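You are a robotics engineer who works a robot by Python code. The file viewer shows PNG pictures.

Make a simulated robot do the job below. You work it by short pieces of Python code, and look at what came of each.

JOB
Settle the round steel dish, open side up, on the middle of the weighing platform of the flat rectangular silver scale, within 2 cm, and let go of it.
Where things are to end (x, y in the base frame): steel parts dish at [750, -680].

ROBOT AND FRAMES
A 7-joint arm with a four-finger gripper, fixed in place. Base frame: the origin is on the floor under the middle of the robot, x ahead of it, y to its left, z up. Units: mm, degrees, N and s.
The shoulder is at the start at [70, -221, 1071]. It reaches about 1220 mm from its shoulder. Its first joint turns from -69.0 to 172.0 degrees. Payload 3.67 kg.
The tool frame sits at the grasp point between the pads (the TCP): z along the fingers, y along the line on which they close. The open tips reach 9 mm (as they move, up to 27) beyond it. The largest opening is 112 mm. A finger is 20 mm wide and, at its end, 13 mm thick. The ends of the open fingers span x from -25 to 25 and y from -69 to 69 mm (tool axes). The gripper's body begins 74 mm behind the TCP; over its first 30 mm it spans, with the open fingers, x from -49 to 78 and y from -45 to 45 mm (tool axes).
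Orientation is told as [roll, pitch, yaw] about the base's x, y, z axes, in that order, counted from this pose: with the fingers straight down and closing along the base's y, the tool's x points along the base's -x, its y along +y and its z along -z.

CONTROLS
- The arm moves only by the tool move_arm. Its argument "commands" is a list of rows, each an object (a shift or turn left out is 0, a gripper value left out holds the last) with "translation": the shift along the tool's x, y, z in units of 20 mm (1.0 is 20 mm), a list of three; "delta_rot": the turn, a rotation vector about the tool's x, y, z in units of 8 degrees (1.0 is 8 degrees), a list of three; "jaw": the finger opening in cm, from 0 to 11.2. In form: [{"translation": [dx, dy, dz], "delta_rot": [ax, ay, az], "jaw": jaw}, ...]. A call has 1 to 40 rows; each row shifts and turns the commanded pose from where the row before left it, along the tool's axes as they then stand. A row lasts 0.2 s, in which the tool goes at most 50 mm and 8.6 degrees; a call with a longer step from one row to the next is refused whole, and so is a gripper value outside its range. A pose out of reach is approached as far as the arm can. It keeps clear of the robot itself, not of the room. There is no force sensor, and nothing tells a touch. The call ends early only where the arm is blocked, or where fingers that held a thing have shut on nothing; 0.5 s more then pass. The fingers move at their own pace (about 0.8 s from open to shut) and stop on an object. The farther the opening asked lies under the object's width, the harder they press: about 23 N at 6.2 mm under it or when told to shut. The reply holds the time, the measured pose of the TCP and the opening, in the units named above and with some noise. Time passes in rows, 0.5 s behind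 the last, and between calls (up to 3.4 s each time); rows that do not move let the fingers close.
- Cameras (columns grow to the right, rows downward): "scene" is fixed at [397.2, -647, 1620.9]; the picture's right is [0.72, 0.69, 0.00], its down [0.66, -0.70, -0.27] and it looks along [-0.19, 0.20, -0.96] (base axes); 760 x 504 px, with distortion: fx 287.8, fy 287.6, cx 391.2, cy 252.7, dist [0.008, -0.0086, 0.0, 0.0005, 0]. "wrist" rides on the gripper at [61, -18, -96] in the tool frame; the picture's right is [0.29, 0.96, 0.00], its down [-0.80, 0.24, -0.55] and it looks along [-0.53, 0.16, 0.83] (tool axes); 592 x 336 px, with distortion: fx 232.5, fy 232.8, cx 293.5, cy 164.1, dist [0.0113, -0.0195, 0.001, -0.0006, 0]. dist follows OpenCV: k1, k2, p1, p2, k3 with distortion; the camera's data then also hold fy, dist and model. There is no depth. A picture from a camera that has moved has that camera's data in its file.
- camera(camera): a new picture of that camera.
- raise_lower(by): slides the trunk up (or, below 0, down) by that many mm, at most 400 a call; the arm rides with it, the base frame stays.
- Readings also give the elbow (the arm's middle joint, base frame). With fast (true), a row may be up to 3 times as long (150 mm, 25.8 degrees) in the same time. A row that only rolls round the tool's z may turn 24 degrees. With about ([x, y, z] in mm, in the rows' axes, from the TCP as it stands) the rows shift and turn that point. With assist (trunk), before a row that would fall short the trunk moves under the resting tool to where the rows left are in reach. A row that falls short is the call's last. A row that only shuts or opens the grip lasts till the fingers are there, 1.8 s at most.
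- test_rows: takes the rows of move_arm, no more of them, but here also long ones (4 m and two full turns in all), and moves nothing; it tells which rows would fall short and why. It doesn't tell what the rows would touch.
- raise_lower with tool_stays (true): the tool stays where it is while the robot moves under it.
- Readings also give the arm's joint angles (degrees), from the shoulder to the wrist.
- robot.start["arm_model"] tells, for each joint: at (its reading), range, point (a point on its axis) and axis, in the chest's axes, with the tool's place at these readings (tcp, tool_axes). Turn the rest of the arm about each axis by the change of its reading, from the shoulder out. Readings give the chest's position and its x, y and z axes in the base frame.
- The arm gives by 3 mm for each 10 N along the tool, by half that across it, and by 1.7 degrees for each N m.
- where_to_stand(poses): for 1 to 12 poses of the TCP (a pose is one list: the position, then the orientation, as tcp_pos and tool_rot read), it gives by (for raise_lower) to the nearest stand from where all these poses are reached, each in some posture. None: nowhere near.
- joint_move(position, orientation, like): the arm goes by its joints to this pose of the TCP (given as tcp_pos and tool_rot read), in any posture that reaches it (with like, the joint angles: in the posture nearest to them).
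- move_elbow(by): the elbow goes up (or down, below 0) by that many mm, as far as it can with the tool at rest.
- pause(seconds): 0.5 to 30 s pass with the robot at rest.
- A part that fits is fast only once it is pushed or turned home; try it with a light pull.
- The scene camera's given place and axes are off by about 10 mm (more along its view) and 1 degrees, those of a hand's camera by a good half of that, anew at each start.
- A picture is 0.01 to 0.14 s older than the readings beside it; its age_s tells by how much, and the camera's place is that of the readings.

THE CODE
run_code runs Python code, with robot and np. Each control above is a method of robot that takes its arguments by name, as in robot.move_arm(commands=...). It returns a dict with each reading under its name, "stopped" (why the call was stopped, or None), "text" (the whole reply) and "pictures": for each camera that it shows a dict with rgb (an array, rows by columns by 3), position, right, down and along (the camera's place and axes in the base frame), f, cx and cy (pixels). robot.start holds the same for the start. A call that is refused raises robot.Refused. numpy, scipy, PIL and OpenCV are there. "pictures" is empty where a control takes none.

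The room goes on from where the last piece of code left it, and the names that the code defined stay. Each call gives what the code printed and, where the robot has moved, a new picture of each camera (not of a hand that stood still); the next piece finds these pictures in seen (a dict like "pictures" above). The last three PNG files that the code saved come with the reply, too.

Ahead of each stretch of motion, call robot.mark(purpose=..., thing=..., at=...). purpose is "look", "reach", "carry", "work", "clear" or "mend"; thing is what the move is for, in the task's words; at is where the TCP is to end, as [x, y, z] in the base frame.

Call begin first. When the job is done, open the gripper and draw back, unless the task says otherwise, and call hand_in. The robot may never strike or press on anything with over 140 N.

Request:
begin()

```text
The code runs in /workdir/runs/start0.
time: 0.0
tcp_pos: [426.8, -595.8, 1204.0]
tool_rot: [0.0, -0.1, 0.0]
gripper_width: 112.3
joint angles: [136.0, -15.8, -88.8, 111.0, -135.5, 85.5, 87.2]
elbow: [422.9, -116.0, 1436.9]
trunk travel left (down, up): [-519.0, 321.0]
chest position: [0.7, -1.6, 1070.4]
chest axes: [[1.0, 0.0002, -0.0001], [-0.0002, 1.0, 0.0004], [0.0001, -0.0004, 1.0]]
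at 0 s; pictures: scene, wrist
```

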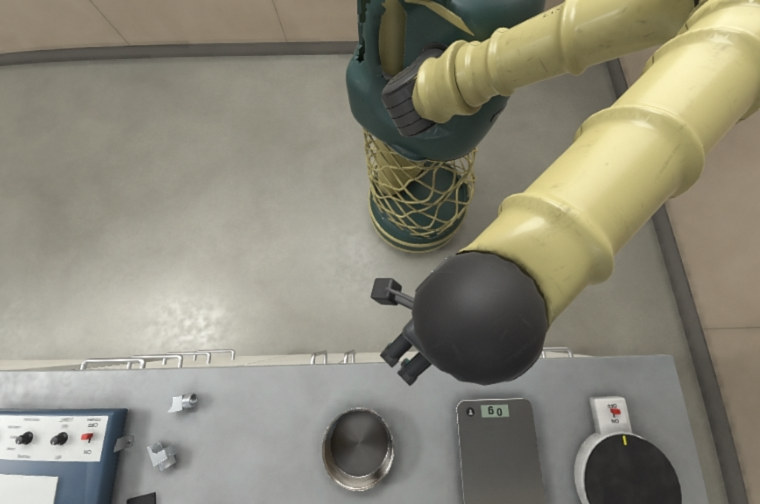

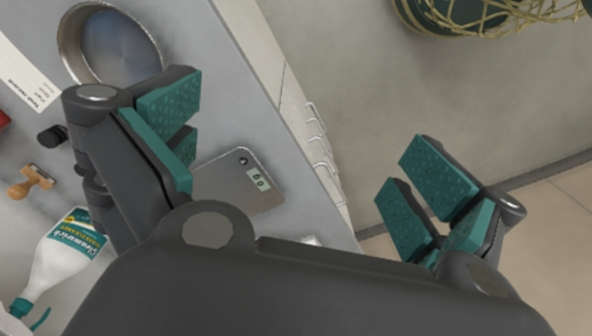

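```python
import cv2
from PIL import Image
s=robot.start
print(s.keys())
print(s['text'])
print(s['arm_model'])
for k,p in s['pictures'].items():
    print(k,{a:b for a,b in p.items() if a!='rgb'})
sc=s['pictures']['scene'];wr=s['pictures']['wrist']
Image.fromarray(sc['rgb'][330:504,290:590]).resize((1500,870),Image.BICUBIC).save('a.png')
Image.fromarray(wr['rgb']).resize((1776,1008),Image.BICUBIC).save('b.png')
```

```text
dict_keys(['stopped', 'text', 'time', 'tcp_pos', 'tool_rot', 'gripper_width', 'joint angles', 'elbow', 'trunk travel left (down, up)', 'chest position', 'chest axes', 'pictures', 'arm_model'])
time: 0.0
tcp_pos: [426.8, -595.8, 1204.0]
tool_rot: [0.0, -0.1, 0.0]
gripper_width: 112.3
joint angles: [136.0, -15.8, -88.8, 111.0, -135.5, 85.5, 87.2]
elbow: [422.9, -116.0, 1436.9]
trunk travel left (down, up): [-519.0, 321.0]
chest position: [0.7, -1.6, 1070.4]
chest axes: [[1.0, 0.0002, -0.0001], [-0.0002, 1.0, 0.0004], [0.0001, -0.0004, 1.0]]
{'at': [136.0, -15.77, -88.8, 111.01, -135.52, 85.46, 87.17], 'range': [[-66.0, 170.0], [-23.0, 147.0], [-147.0, 147.0], [2.0, 144.0], [-164.0, 164.0], [-115.0, 115.0], [-172.0, 172.0]], 'point': [[69.8, -135.8, 0.1], [69.8, -221.1, 0.2], [174.1, -178.7, 108.2], [424.8, -114.8, 366.8], [442.7, -271.1, 380.7], [426.6, -596.1, 354.9], [426.6, -596.1, 299.9]], 'axis': [[0.0, -1.0, 0.0004], [0.7195, -0.0002, -0.6945], [0.6684, 0.272, 0.6923], [0.7154, 0.0198, -0.6984], [-0.0494, -0.9957, -0.0789], [0.9988, -0.0496, 0.0], [0.0, -0.0004, -1.0]], 'slides': [False, False, False, False, False, False, False], 'tcp': [426.6, -596.1, 133.4], 'tool_axes': [[-1.0, 0.0001, 0.0], [0.0001, 1.0, -0.0004], [0.0, -0.0004, -1.0]]}
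scene {'position': array([ 397.2, -647. , 1620.9]), 'right': array([0.7245, 0.6893, 0.    ]), 'down': array([ 0.6637, -0.6976, -0.2699]), 'along': array([-0.186 ,  0.1955, -0.9629]), 'f': 287.8, 'cx': 391.2, 'cy': 252.7, 'fy': 287.6, 'dist': array([ 0.008 , -0.0086,  0.    ,  0.0005,  0.    ]), 'model': 'radial', 'age_s': 0.042}
wrist {'position': array([ 367.5, -615.7, 1301.4]), 'right': array([-2.891e-01,  9.573e-01,  7.000e-04]), 'down': array([0.7968, 0.2401, 0.5546]), 'along': array([ 0.5308,  0.1608, -0.8321]), 'f': 232.5, 'cx': 293.5, 'cy': 164.1, 'fy': 232.8, 'dist': array([ 0.0113, -0.0195,  0.001 , -0.0006,  0.    ]), 'model': 'radial', 'age_s': 0.03}
at 0 s; pictures: a.png, b.png
```

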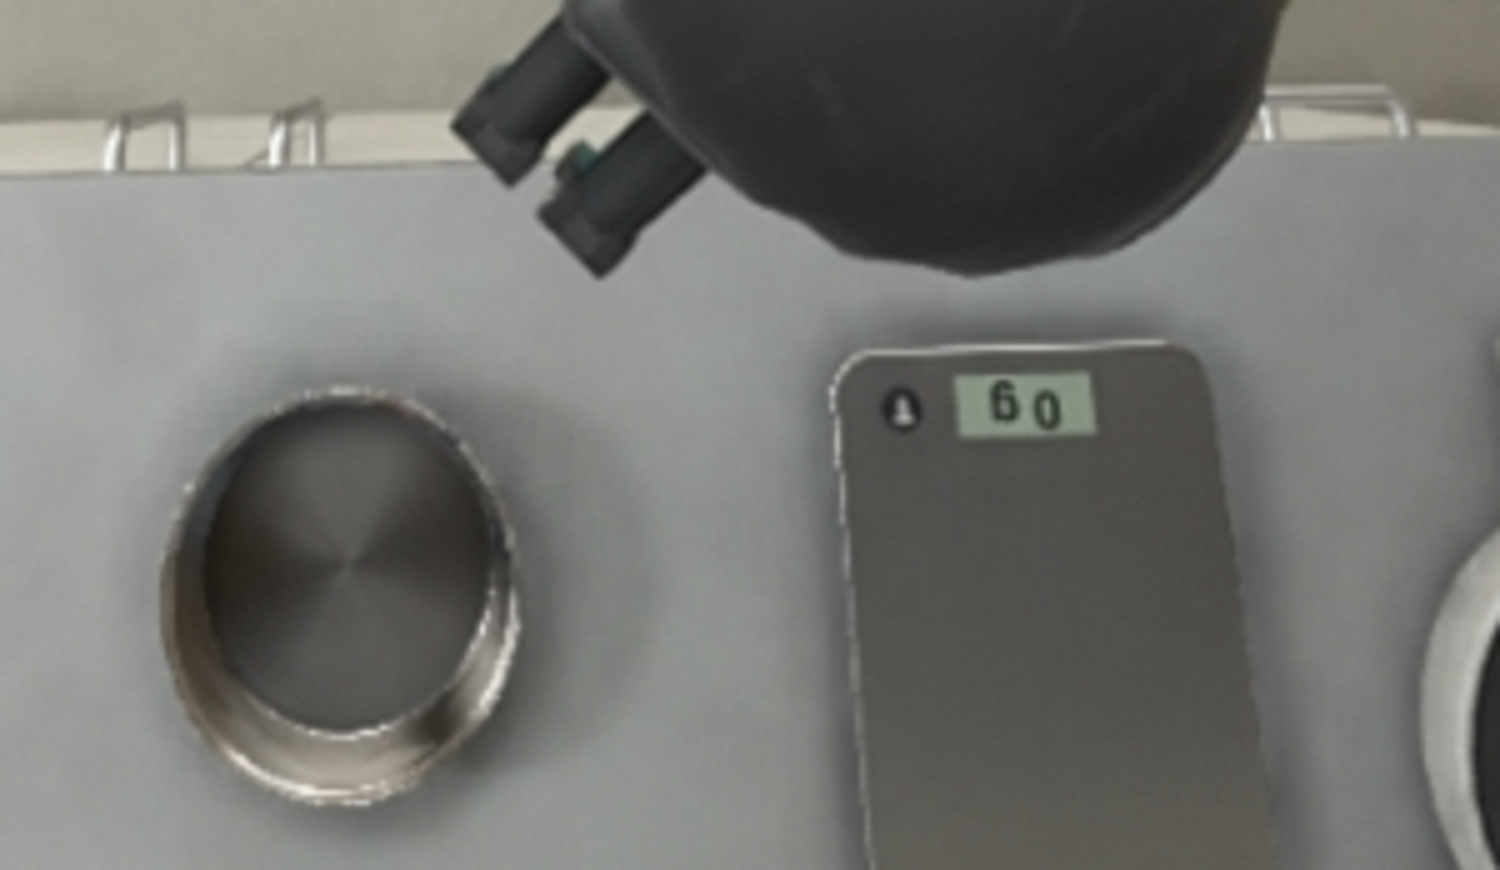

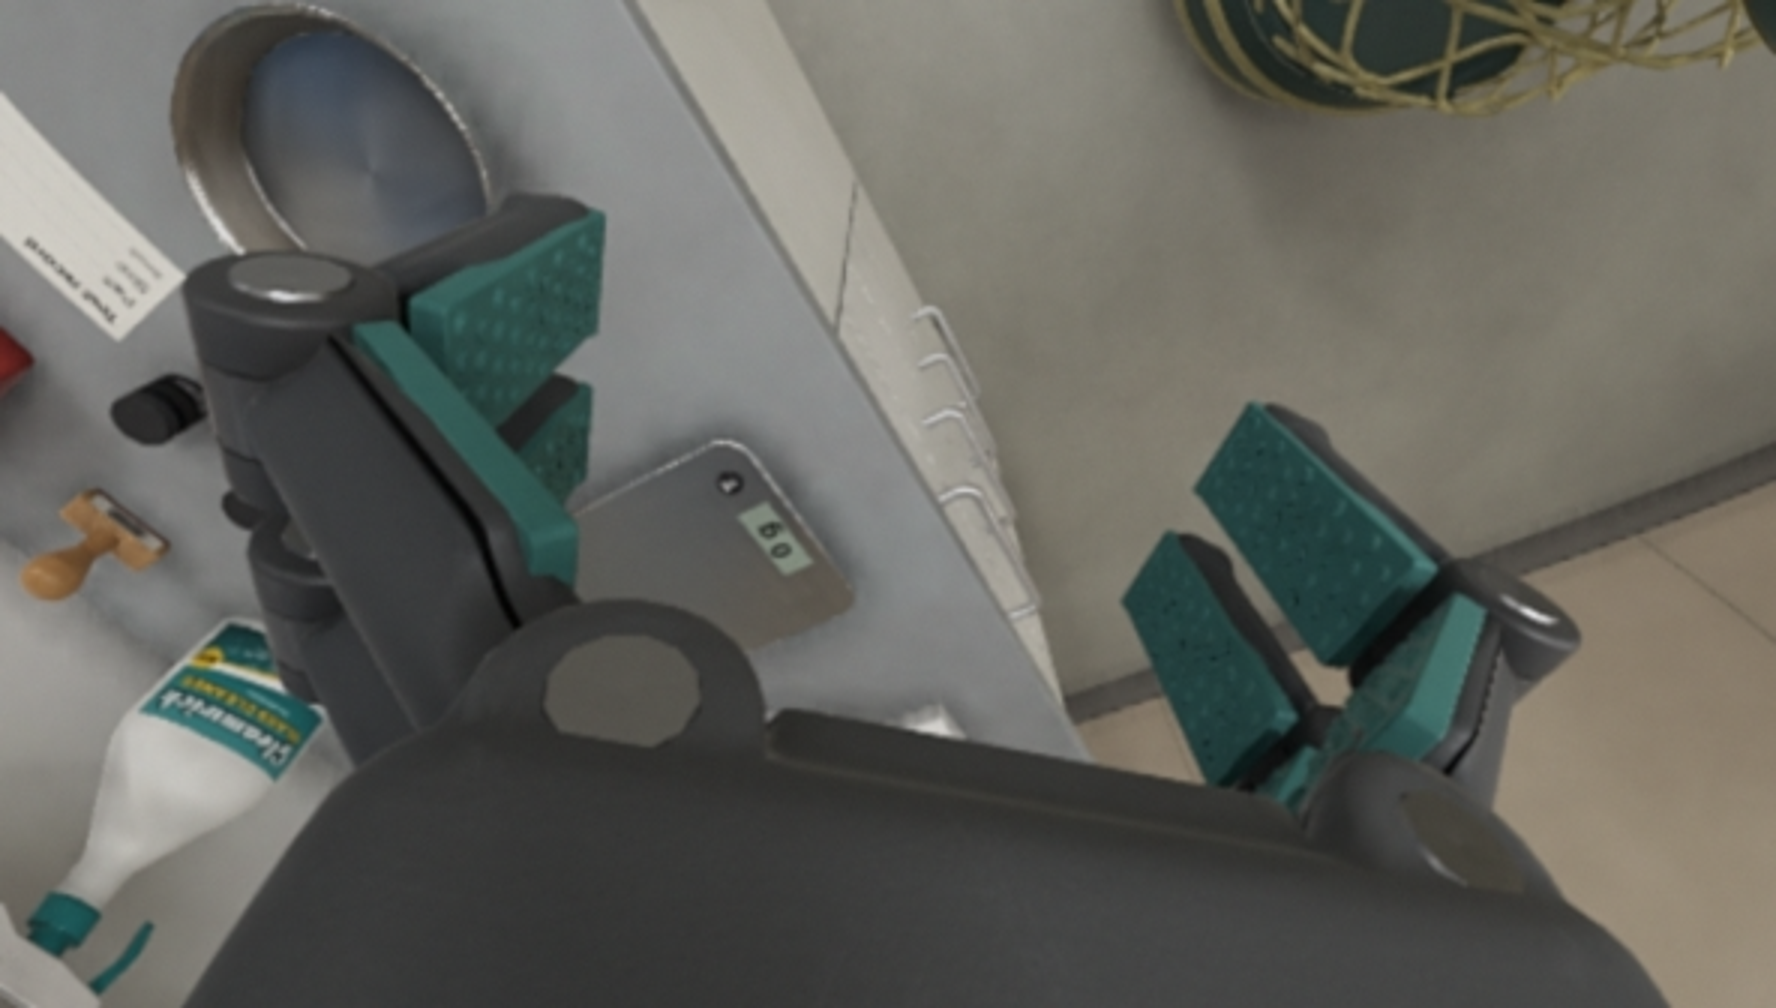

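```python
def Kof(p): return np.array([[p['f'],0,p['cx']],[0,p.get('fy',p['f']),p['cy']],[0,0,1.]])
def Rof(p): return np.array([p['right'],p['down'],p['along']]).T
def ray(p,uv):
    n=cv2.undistortPoints(np.array([[uv]],float),Kof(p),np.array(p['dist'])).ravel()
    d=Rof(p)@np.array([n[0],n[1],1]);return d/np.linalg.norm(d)
def proj(p,X):
    X=np.atleast_2d(np.array(X,float));Y=(X-p['position'])@Rof(p)
    return cv2.projectPoints(Y,np.zeros(3),np.zeros(3),Kof(p),np.array(p['dist']))[0].reshape(-1,2)
def onz(p,uv,z):
    d=ray(p,uv);return p['position']+d*(z-p['position'][2])/d[2]
def tri(obs):
    A=np.zeros((3,3));b=np.zeros(3)
    for p,uv in obs:
        d=ray(p,uv);M=np.eye(3)-np.outer(d,d);A+=M;b+=M@p['position']
    X=np.linalg.solve(A,b);return X.round(1),[np.round(proj(p,X)[0]-uv,1) for p,uv in obs]
S=lambda x,y:(290+(x+.5)/5-.5,330+(y+.5)/5-.5)
W=lambda x,y:((x+.5)/3-.5,(y+.5)/3-.5)
for n,a,b in [('dishc',(345,568),(372,172)),('btn',(902,410),(729,484)),('0',(1047,410),(781,551)),('lcd1',(954,376),(765,499)),('lcd2',(1091,372),(811,562)),('lcd3',(1096,434),(786,575)),('lcd4',(960,439),(739,514))]:
    print(n,tri([(sc,S(*a)),(wr,W(*b))]))
for z in (800,850,900,950):
    print(z,[onz(sc,S(*q),z).round() for q in [(345,568),(163,595),(521,595),(345,388),(340,806),(835,400),(1210,400),(870,860),(1275,860)]])
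    print('  edge',[onz(sc,S(*q),z).round() for q in [(0,180),(1490,135)]],[onz(wr,W(*q),z).round() for q in [(632,0),(1085,755)]])
```

```text
dishc (array([ 510.1, -868.6,  880.7]), [array([1.1, 0.2]), array([-1. , -1.5])])
btn (array([ 640.4, -643.7,  907.4]), [array([ 1.4, -1.1]), array([-1.9, -0.8])])
0 (array([ 686.2, -598.7,  908.3]), [array([ 1.3, -1.5]), array([-2. , -0.6])])
lcd1 (array([ 650.5, -617.5,  900.7]), [array([ 1., -1.]), array([-1.5, -0.5])])
lcd2 (array([ 691.5, -574.2,  906.6]), [array([ 0.8, -1.1]), array([-1.4, -0.3])])
lcd3 (array([ 708.2, -590.8,  907.1]), [array([ 1.4, -1.7]), array([-2.2, -0.5])])
lcd4 (array([ 669.5, -634. ,  898.6]), [array([ 1.6, -1.5]), array([-2.2, -0.8])])
800 [array([ 520., -894.,  800.]), array([ 463., -965.,  800.]), array([ 592., -842.,  800.]), array([ 462., -837.,  800.]), array([ 590., -967.,  800.]), array([ 648., -668.,  800.]), array([ 788., -535.,  800.]), array([ 788., -808.,  800.]), array([ 929., -675.,  800.])]
  edge [array([ 258., -894.,  800.]), array([ 820., -327.,  800.])] [array([ 396., -760.,  800.]), array([ 965., -191.,  800.])]
850 [array([ 513., -879.,  850.]), array([ 459., -946.,  850.]), array([ 580., -830.,  850.]), array([ 458., -826.,  850.]), array([ 578., -947.,  850.]), array([ 633., -667.,  850.]), array([ 764., -542.,  850.]), array([ 764., -798.,  850.]), array([ 896., -674.,  850.])]
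  edge [array([ 266., -879.,  850.]), array([ 794., -347.,  850.])] [array([ 393., -745.,  850.]), array([ 905., -233.,  850.])]
900 [array([ 505., -864.,  900.]), array([ 455., -926.,  900.]), array([ 568., -819.,  900.]), array([ 454., -814.,  900.]), array([ 566., -928.,  900.]), array([ 618., -665.,  900.]), array([ 740., -549.,  900.]), array([ 740., -788.,  900.]), array([ 864., -672.,  900.])]
  edge [array([ 275., -864.,  900.]), array([ 769., -366.,  900.])] [array([ 390., -731.,  900.]), array([ 846., -275.,  900.])]
950 [array([ 498., -849.,  950.]), array([ 451., -907.,  950.]), array([ 556., -807.,  950.]), array([ 450., -803.,  950.]), array([ 554., -908.,  950.]), array([ 602., -664.,  950.]), array([ 716., -556.,  950.]), array([ 717., -779.,  950.]), array([ 831., -670.,  950.])]
  edge [array([ 283., -849.,  950.]), array([ 743., -386.,  950.])] [array([ 388., -717.,  950.]), array([ 786., -318.,  950.])]
at 0 s; pictures: none, as the robot has not moved
```

```python
from scipy.optimize import least_squares
from scipy.spatial.transform import Rotation as Rot
rimS=[S(*q) for q in [(345,388),(280,403),(225,440),(187,490),(166,560),(164,620),(185,700),(235,770),(290,798),(345,805),(400,790),(455,750),(500,690),(519,620),(512,545),(480,465),(440,418),(400,396)]]
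rimW=[W(*q) for q in [(290,6),(240,12),(200,36),(178,75),(172,120),(183,175),(205,220),(228,250),(340,19),(390,50),(435,92),(468,138),(490,190)]]
flS=[S(*q) for q in [(205,570),(220,640),(260,700),(340,735),(410,715),(460,665),(490,585),(483,520),(215,505)]]
flW=[W(*q) for q in [(245,120),(250,160),(272,210),(303,247),(255,75),(285,42),(320,33)]]
def fitc(obs,x0):
    def f(x): return np.concatenate([[np.linalg.norm(onz(p,q,x[2])[:2]-x[:2])-x[3] for q in qs] for p,qs in obs])
    r=least_squares(f,x0);return r.x.round(1),np.sqrt(np.mean(r.fun**2)).round(2)
print(fitc([(sc,rimS),(wr,rimW)],[508,-867,920,75]))
print(fitc([(sc,flS),(wr,flW)],[508,-867,880,65]))
R0=np.diag([-1.,1,-1])
def Rt(rpy): return Rot.from_euler('xyz',rpy,degrees=True).as_matrix()@R0
print(robot.where_to_stand(poses=[[508,-793,1020,0,0,0],[508,-793,915,0,0,0],[750,-606,1000,0,0,0],[750,-606,935,0,0,0]]))
def longrows(P,pts):
    rows=[]
    for q in pts:
        rows.append({'translation':list(R0.T@(np.array(q)-P)/20)});P=np.array(q)
    return rows
print(robot.test_rows(commands=longrows(np.array(s['tcp_pos']),[[508,-793,1020],[508,-793,915],[508,-793,980],[750,-606,980],[750,-606,935],[750,-606,1050]]))['text'])
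```

```text
(array([ 507.4, -864.1,  920.7,   76.4]), np.float64(1.64))
(array([ 508.1, -865.6,  890.3,   62.8]), np.float64(1.69))
{'stopped': None, 'text': 'by: 0.0', 'by': 0.0, 'pictures': {}}
every row is in reach
at 0 s; pictures: scene, wrist
```

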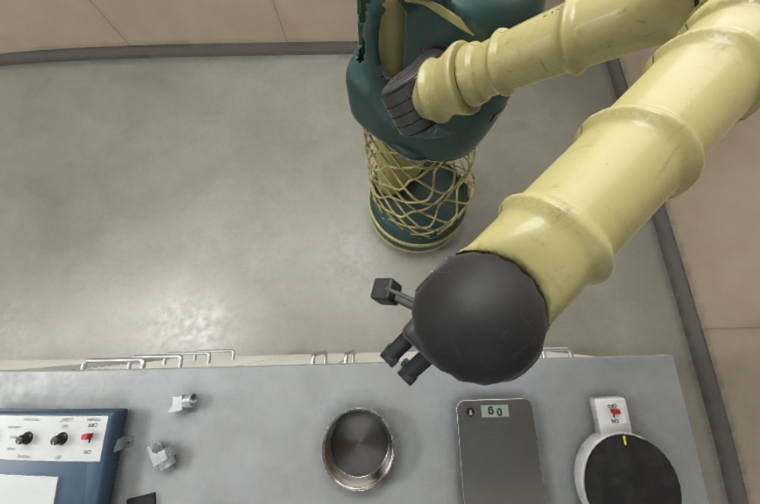

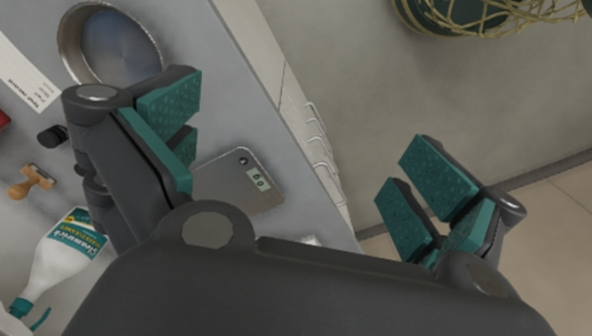

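```python
cur=np.array([426.8,-595.8,1204.0])
def rows_through(pts,jaws=None,R=R0):
    global cur
    rows=[]
    for i,q in enumerate(pts):
        r={'translation':[float(v) for v in R.T@(np.array(q)-cur)/20]}
        if jaws is not None: r['jaw']=float(jaws[i])
        rows.append(r);cur=np.array(q,float)
    return rows
def line(a,b,n):
    t=np.arange(1,n+1)/n;t=t*t*(3-2*t)
    return [np.array(a)+(np.array(b)-np.array(a))*u for u in t]
goal=[508,-790,1010]
robot.mark(purpose='reach',thing='round steel dish',at=goal)
r1=robot.move_arm(commands=rows_through(line(cur,goal,11),[4.0]*11))
print(r1['text'])
```

```text
time: 3.4
tcp_pos: [507.9, -789.6, 1009.7]
tool_rot: [0.1, 0.0, 0.0]
gripper_width: 40.2
joint angles: [123.7, 7.2, -77.9, 94.2, -123.7, 73.7, 87.3]
elbow: [500.6, -323.0, 1347.4]
joints allow a turn about the tool's z of: [90.0, -280.0]
trunk travel left (down, up): [-519.0, 321.0]
chest position: [-0.0, -0.3, 1069.8]
chest axes: [[1.0, 0.0, -0.0003], [0.0, 1.0, 0.0007], [0.0003, -0.0007, 1.0]]
at 3 s; pictures: scene, wrist
```

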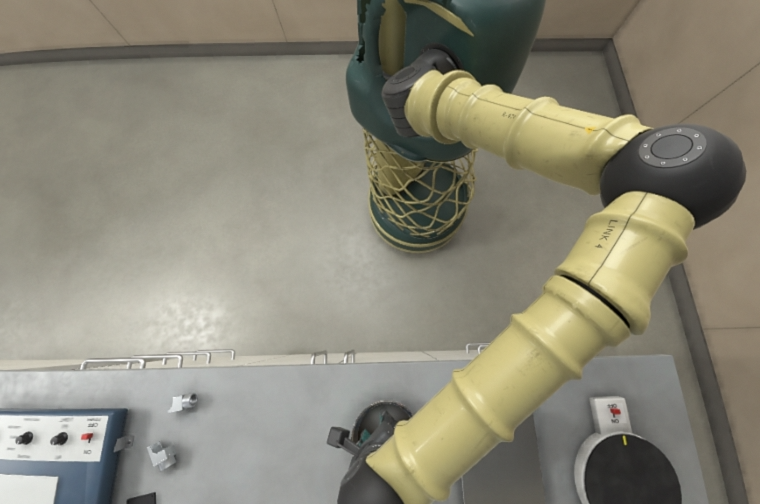

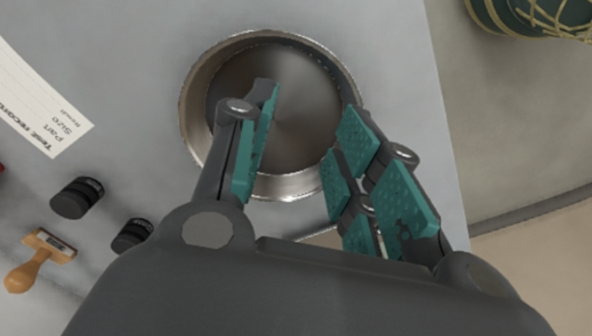

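```python
w1=seen['wrist'];s1=seen['scene']
print({a:b for a,b in w1.items() if a!='rgb'})
Image.fromarray(w1['rgb']).resize((1776,1008),Image.BICUBIC).save('b.png')
Image.fromarray(w1['rgb'][10:220,160:390]).resize((1380,1260),Image.BICUBIC).save('c.png')
Image.fromarray(wr['rgb'][0:210,0:230]).resize((1380,1260),Image.BICUBIC).save('d.png')
```

```text
{'position': array([ 447.7, -808.3, 1106.3]), 'right': array([-0.2879,  0.9576,  0.0012]), 'down': array([0.7973, 0.2391, 0.5542]), 'along': array([ 0.5305,  0.1605, -0.8324]), 'f': 232.5, 'cx': 293.5, 'cy': 164.1, 'fy': 232.8, 'dist': array([ 0.0113, -0.0195,  0.001 , -0.0006,  0.    ]), 'model': 'radial', 'age_s': 0.052}
at 3 s; pictures: b.png, c.png, d.png
```

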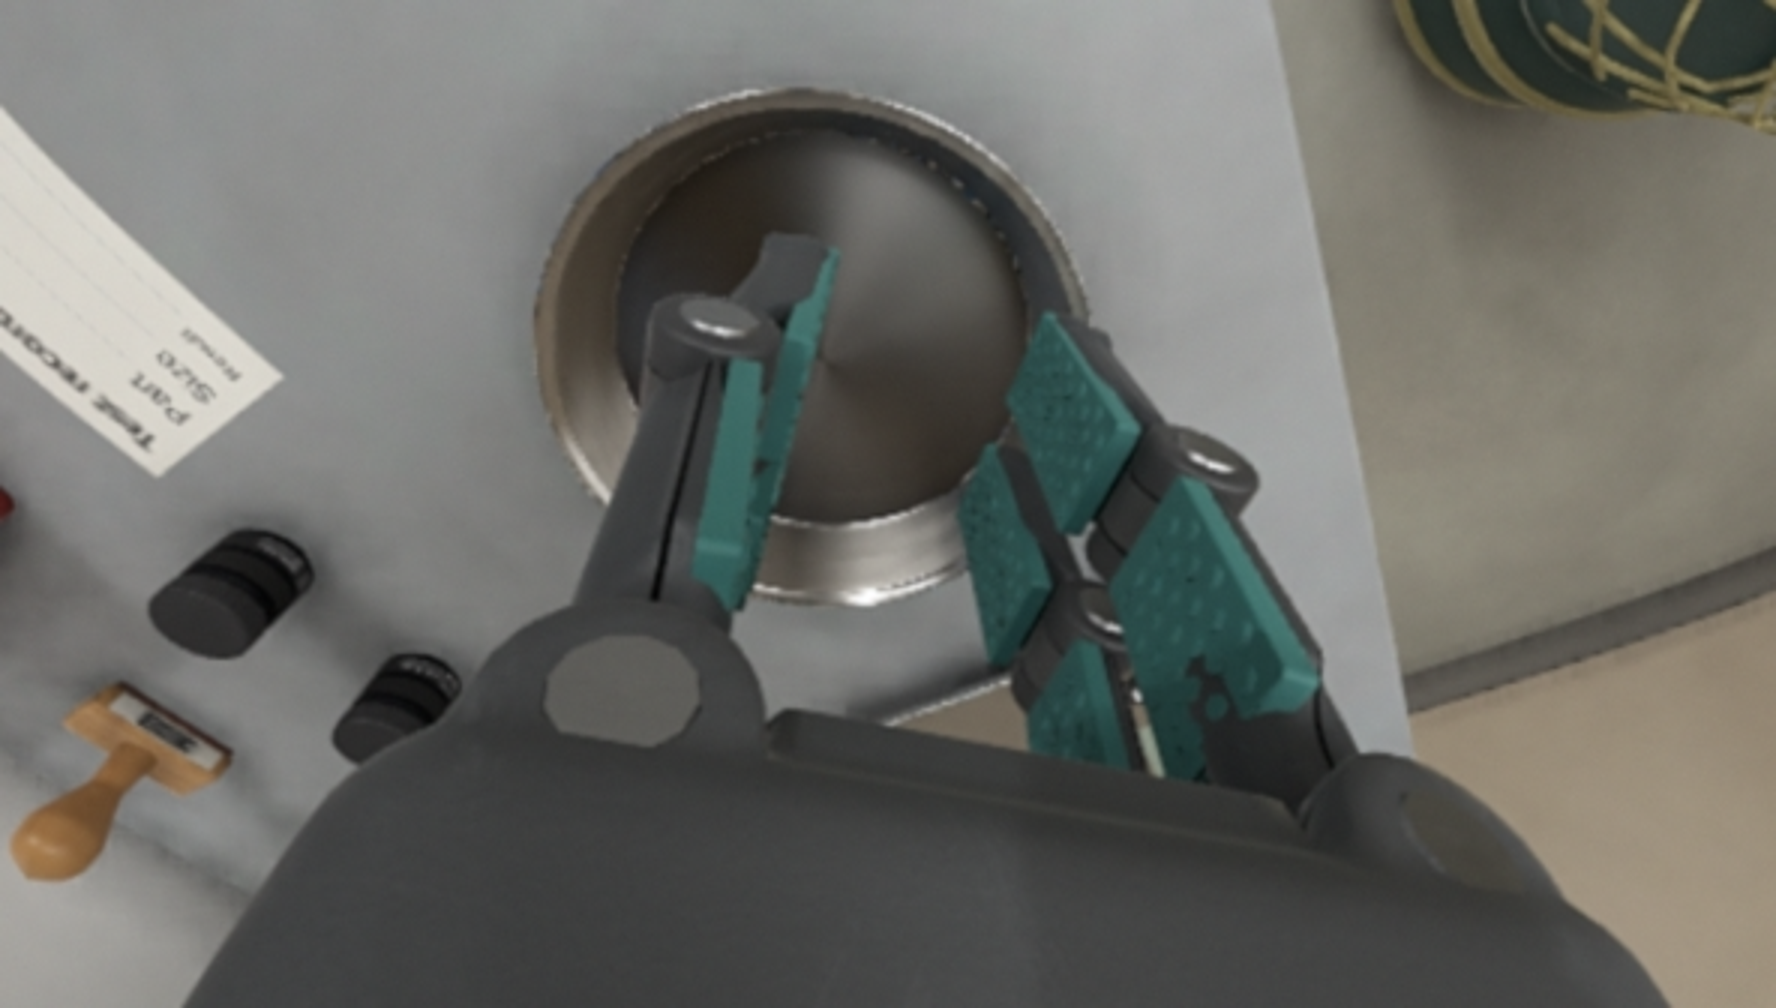

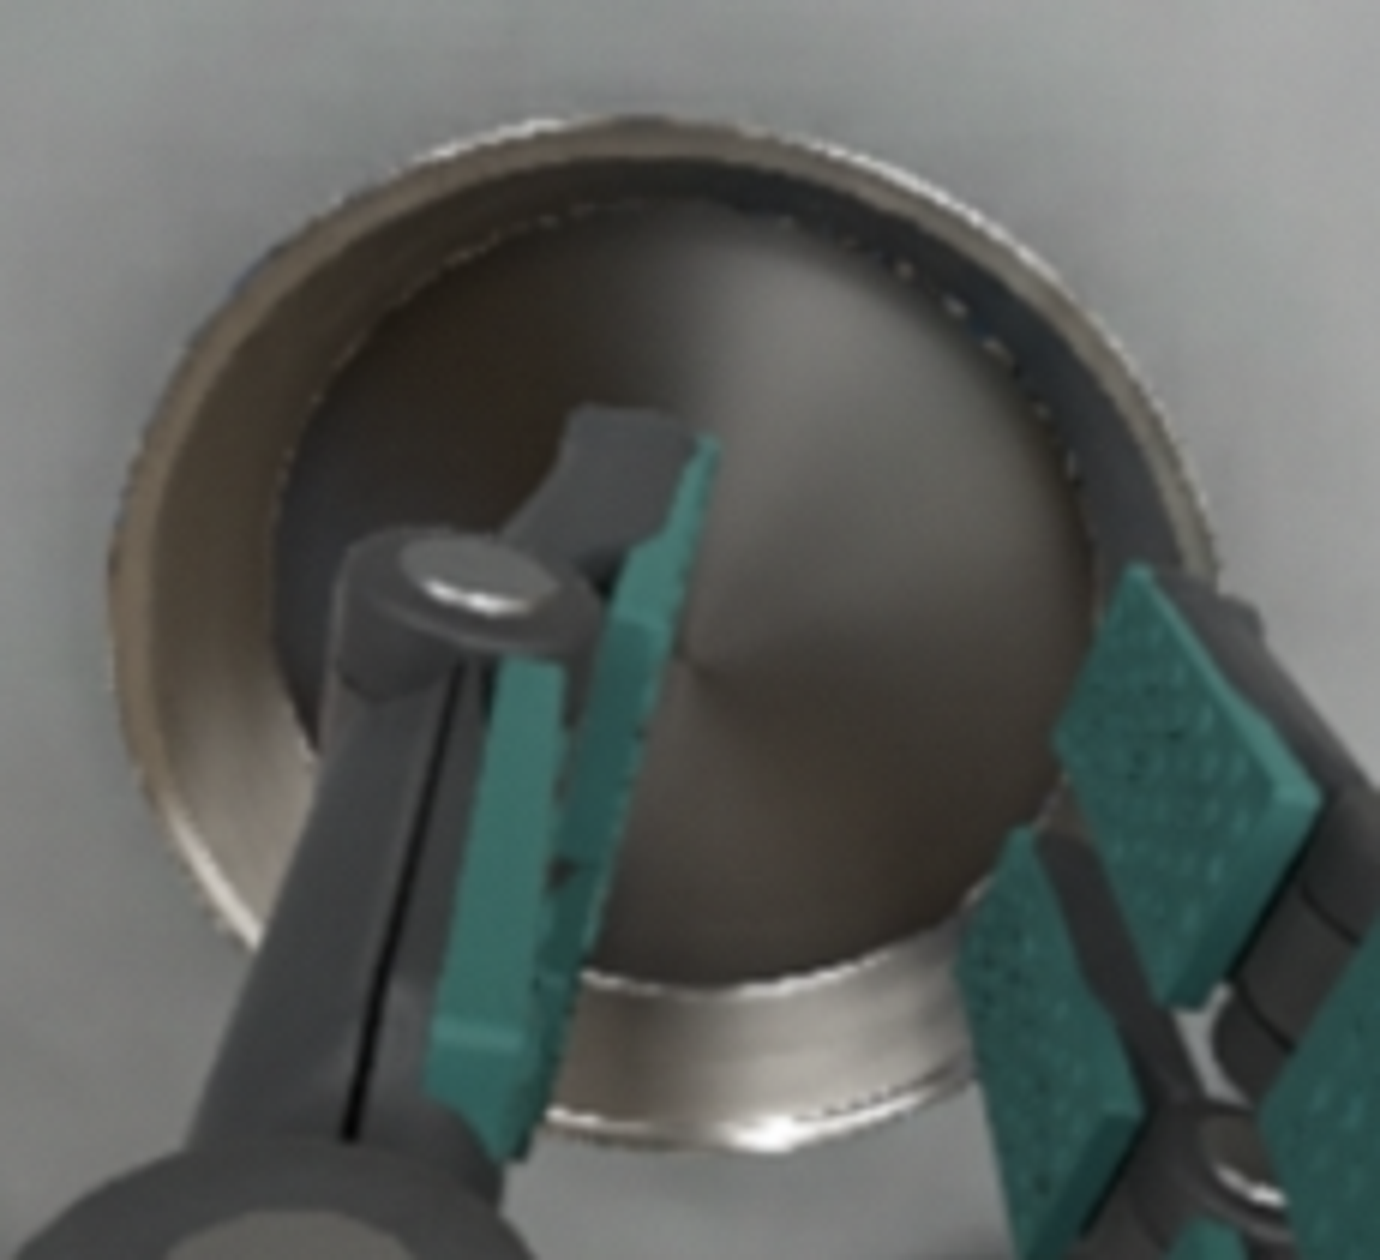

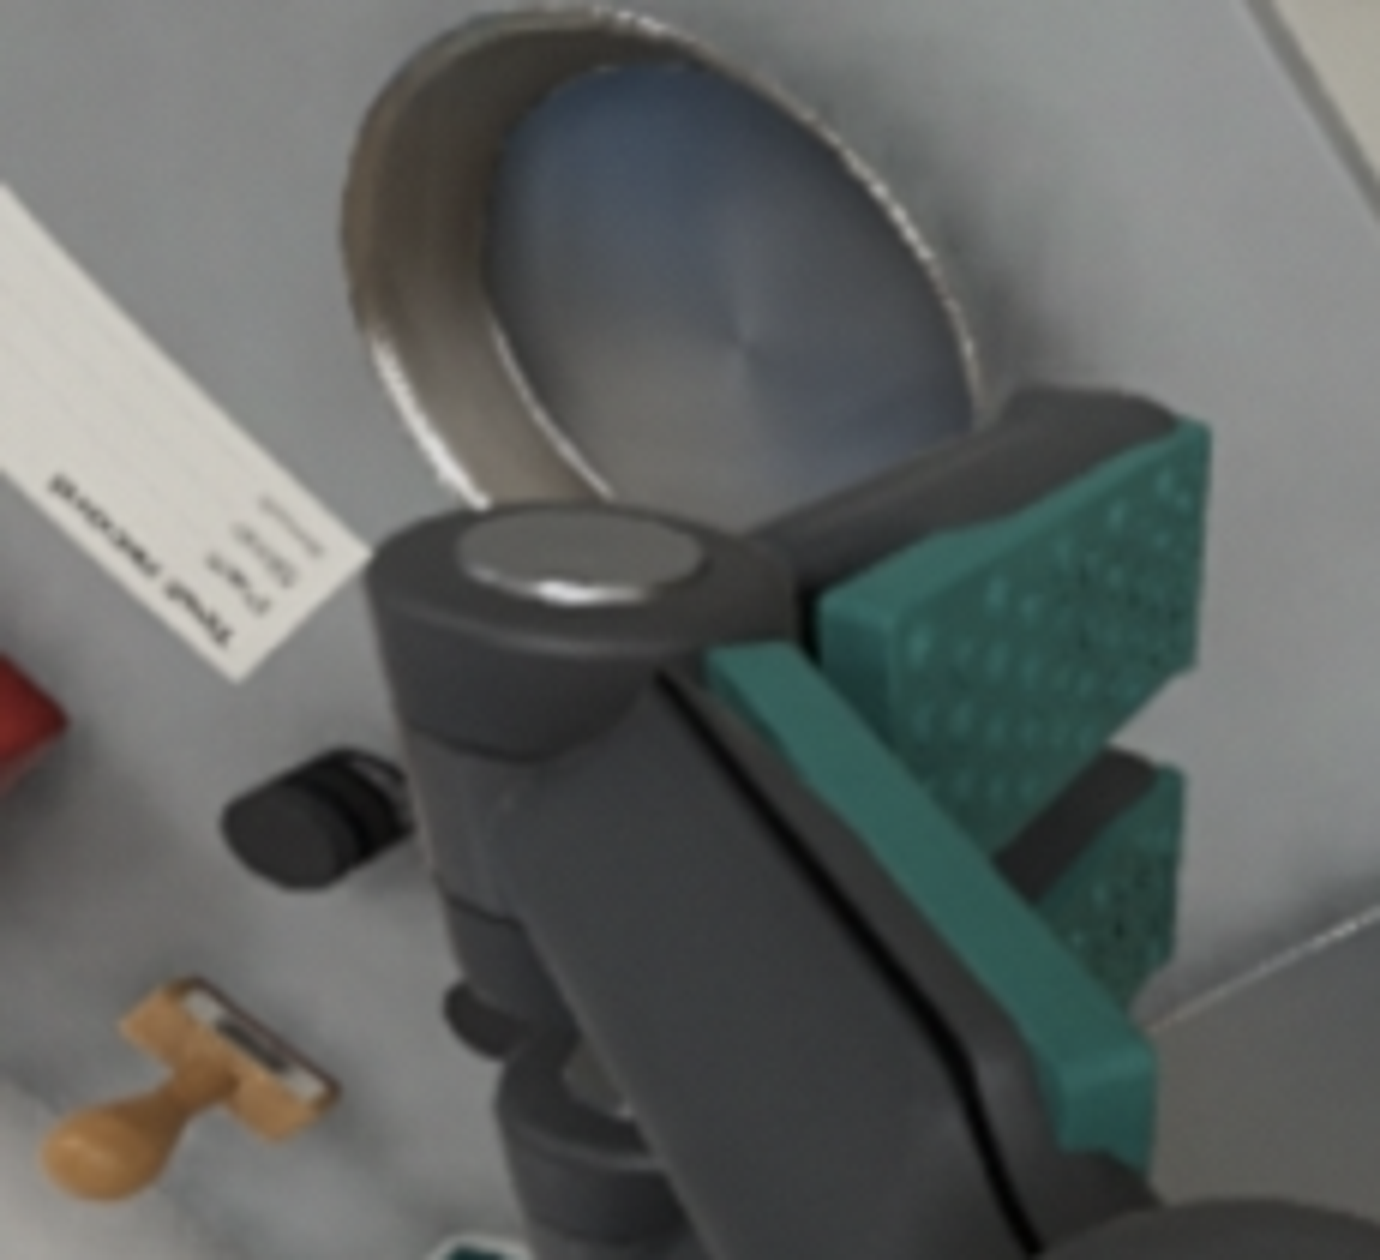

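```python
C=lambda x,y:(160+(x+.5)/6-.5,10+(y+.5)/6-.5)
D=lambda x,y:((x+.5)/6-.5,(y+.5)/6-.5)
rim1=[C(*q) for q in [(640,115),(520,122),(420,160),(320,215),(240,282),(170,385),(125,490),(108,600),(118,720),(160,835),(240,945),(570,1130),(680,1147),(790,1150),(900,1123),(965,1088),(1215,560),(1180,455),(1120,355),(1040,255),(950,190),(850,148),(750,124)]]
rim0=[D(*q) for q in [(560,7),(480,16),(410,55),(365,115),(341,210),(350,300),(385,390),(450,490),(650,18),(730,60),(820,120),(890,195),(945,280),(980,380)]]
fl1=[C(*q) for q in [(630,203),(540,212),(450,258),(400,295),(320,405),(283,500),(272,620),(300,740),(600,980),(700,992),(820,975),(920,935),(1092,580),(1072,465),(1040,410),(995,348),(905,267),(790,220)]]
fl0=[D(*q) for q in [(670,66),(600,68),(540,100),(500,160),(483,250),(500,335),(545,420),(600,490)]]
in1=[C(*q) for q in [(640,157),(500,172),(400,215),(290,290),(200,410),(155,550),(155,700),(800,178),(900,218),(1000,285),(1090,385),(1160,510)]]
print(fitc([(w1,rim1),(wr,rim0)],[508,-867,920,75]))
print(fitc([(w1,fl1),(wr,fl0)],[508,-867,880,65]))
print('c',tri([(w1,C(692,668)),(wr,D(745,347))]))
print('paper',tri([(w1,W(284,377)),(wr,D(374,553))]),tri([(w1,W(159,477)),(wr,D(237,684))]))
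print('stamp',tri([(w1,W(64,720)),(wr,D(120,1024))]),tri([(w1,W(183,795)),(wr,D(277,1143))]))
for z in (910,915,920,925):
    P=np.array([onz(w1,q,z)[:2] for q in in1]);r=least_squares(lambda x:np.linalg.norm(P-x[:2],axis=1)-x[2],[508,-867,70]);print(z,r.x.round(1))
# finger tip corners in the tool frame
def tool_at(p,uv,tcp,ax,val):
    o=R0.T@(p['position']-tcp);d=R0.T@ray(p,uv);return (o+d*(val-o[ax])/d[ax]).round(1)
t1=np.array(r1['tcp_pos'])
for q,x in [((718,440),25),((1132,568),25),((1055,740),5),((1012,832),-5),((955,960),-25),((1280,805),25),((660,625),25)]:
    print(q,tool_at(w1,C(*q),t1,0,x))
```

```text
(array([ 488.4, -804.1, 1005.4,   51.4]), np.float64(13.67))
(array([ 480.2, -804.7, 1011.4,   32.1]), np.float64(9.81))
c (array([ 484.4, -802.4,  995.3]), [array([  8.1, -20.6]), array([-2.5,  8.4])])
paper (array([ 600.6, -974.8,  887.9]), [array([-1.1,  0.6]), array([ 0.7, -0.3])]) (array([  662.8, -1033.4,   882.6]), [array([-1.3,  0.2]), array([ 0.8, -0. ])])
stamp (array([  803.7, -1093.6,   904.1]), [array([-0.6,  0.1]), array([0.4, 0. ])]) (array([  845.8, -1048.8,   905.3]), [array([-0.3,  0.1]), array([0.3, 0. ])])
910 [ 544.2 -800.1   78.4]
915 [ 541.8 -800.3   76.4]
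920 [ 539.3 -800.5   74.4]
925 [ 536.8 -800.7   72.4]
(718, 440) [ 25.  -16.3  37.1]
(1132, 568) [25.  25.6 36.5]
(1055, 740) [ 5. 26. 38.]
(1012, 832) [-5.  24.6 34.3]
(955, 960) [-25.   25.7  38.1]
(1280, 805) [ 25.   26.6 -11.1]
(660, 625) [ 25.  -17.8 -10.1]
at 3 s; pictures: none, as the robot has not moved
```

```python
a=robot.camera(camera='scene');s2=a['pictures']['scene']
b=robot.camera(camera='wrist');w2=b['pictures']['wrist'];print(b['text'])
im=np.vstack([p['rgb'][360:504,280:600] for p in (sc,s1,s2)])
Image.fromarray(im).resize((1280,1728),Image.BICUBIC).save('a.png')
Image.fromarray(w2['rgb'][10:220,160:390]).resize((1380,1260),Image.BICUBIC).save('c.png')
def circ(p,qs,z):
    P=np.array([onz(p,q,z)[:2] for q in qs]);r=least_squares(lambda x:np.linalg.norm(P-x[:2],axis=1)-x[2],[*P.mean(0),70]);return r.x.round(1),np.sqrt(np.mean(r.fun**2)).round(2)
for z in (910,915,920,925,930,935): print('rim',z,circ(w1,rim1,z),circ(wr,rim0,z),circ(sc,rimS,z))
for z in (875,880,885,890,895): print('floor',z,circ(w1,fl1,z),onz(w1,C(692,668),z).round(1),circ(wr,fl0,z),onz(wr,D(745,347),z).round(1),circ(sc,flS,z))
```

```text
taken
rim 910 (array([ 546. , -799.1,   84.9]), np.float64(0.77)) (array([ 513.8, -868.6,   80.7]), np.float64(0.38)) (array([ 507.9, -868.1,   77.7]), np.float64(0.92))
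rim 915 (array([ 543.5, -799.3,   82.7]), np.float64(0.75)) (array([ 511.9, -865.4,   79.7]), np.float64(0.37)) (array([ 507.1, -866.6,   77.1]), np.float64(0.91))
rim 920 (array([ 541. , -799.6,   80.6]), np.float64(0.73)) (array([ 510.1, -862.1,   78.7]), np.float64(0.37)) (array([ 506.4, -865. ,   76.6]), np.float64(0.9))
rim 925 (array([ 538.5, -799.8,   78.4]), np.float64(0.71)) (array([ 508.2, -858.9,   77.6]), np.float64(0.36)) (array([ 505.6, -863.5,   76. ]), np.float64(0.9))
rim 930 (array([ 536. , -800. ,   76.2]), np.float64(0.69)) (array([ 506.3, -855.7,   76.6]), np.float64(0.36)) (array([ 504.8, -861.9,   75.5]), np.float64(0.89))
rim 935 (array([ 533.5, -800.3,   74.1]), np.float64(0.67)) (array([ 504.5, -852.4,   75.6]), np.float64(0.35)) (array([ 504. , -860.4,   74.9]), np.float64(0.88))
floor 875 (array([ 546.9, -799.5,   72.4]), np.float64(0.57)) [ 548.  -798.5  875. ] (array([ 515.9, -869.8,   69.8]), np.float64(0.44)) [ 514.7 -870.5  875. ] (array([ 508.9, -870.2,   64.8]), np.float64(0.76))
floor 880 (array([ 544.8, -799.6,   70.8]), np.float64(0.56)) [ 545.8 -798.7  880. ] (array([ 514.2, -866.9,   69. ]), np.float64(0.43)) [ 513.  -867.5  880. ] (array([ 508.1, -868.7,   64.3]), np.float64(0.76))
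floor 885 (array([ 542.6, -799.8,   69.2]), np.float64(0.54)) [ 543.7 -798.9  885. ] (array([ 512.4, -863.9,   68.2]), np.float64(0.42)) [ 511.3 -864.5  885. ] (array([ 507.4, -867.2,   63.9]), np.float64(0.75))
floor 890 (array([ 540.5, -800. ,   67.7]), np.float64(0.53)) [ 541.5 -799.1  890. ] (array([ 510.7, -860.9,   67.3]), np.float64(0.42)) [ 509.6 -861.5  890. ] (array([ 506.6, -865.7,   63.5]), np.float64(0.75))
floor 895 (array([ 538.3, -800.2,   66.1]), np.float64(0.52)) [ 539.3 -799.3  895. ] (array([ 509. , -857.9,   66.5]), np.float64(0.41)) [ 507.8 -858.5  895. ] (array([ 505.9, -864.2,   63. ]), np.float64(0.74))
at 3 s; pictures: a.png, c.png
```

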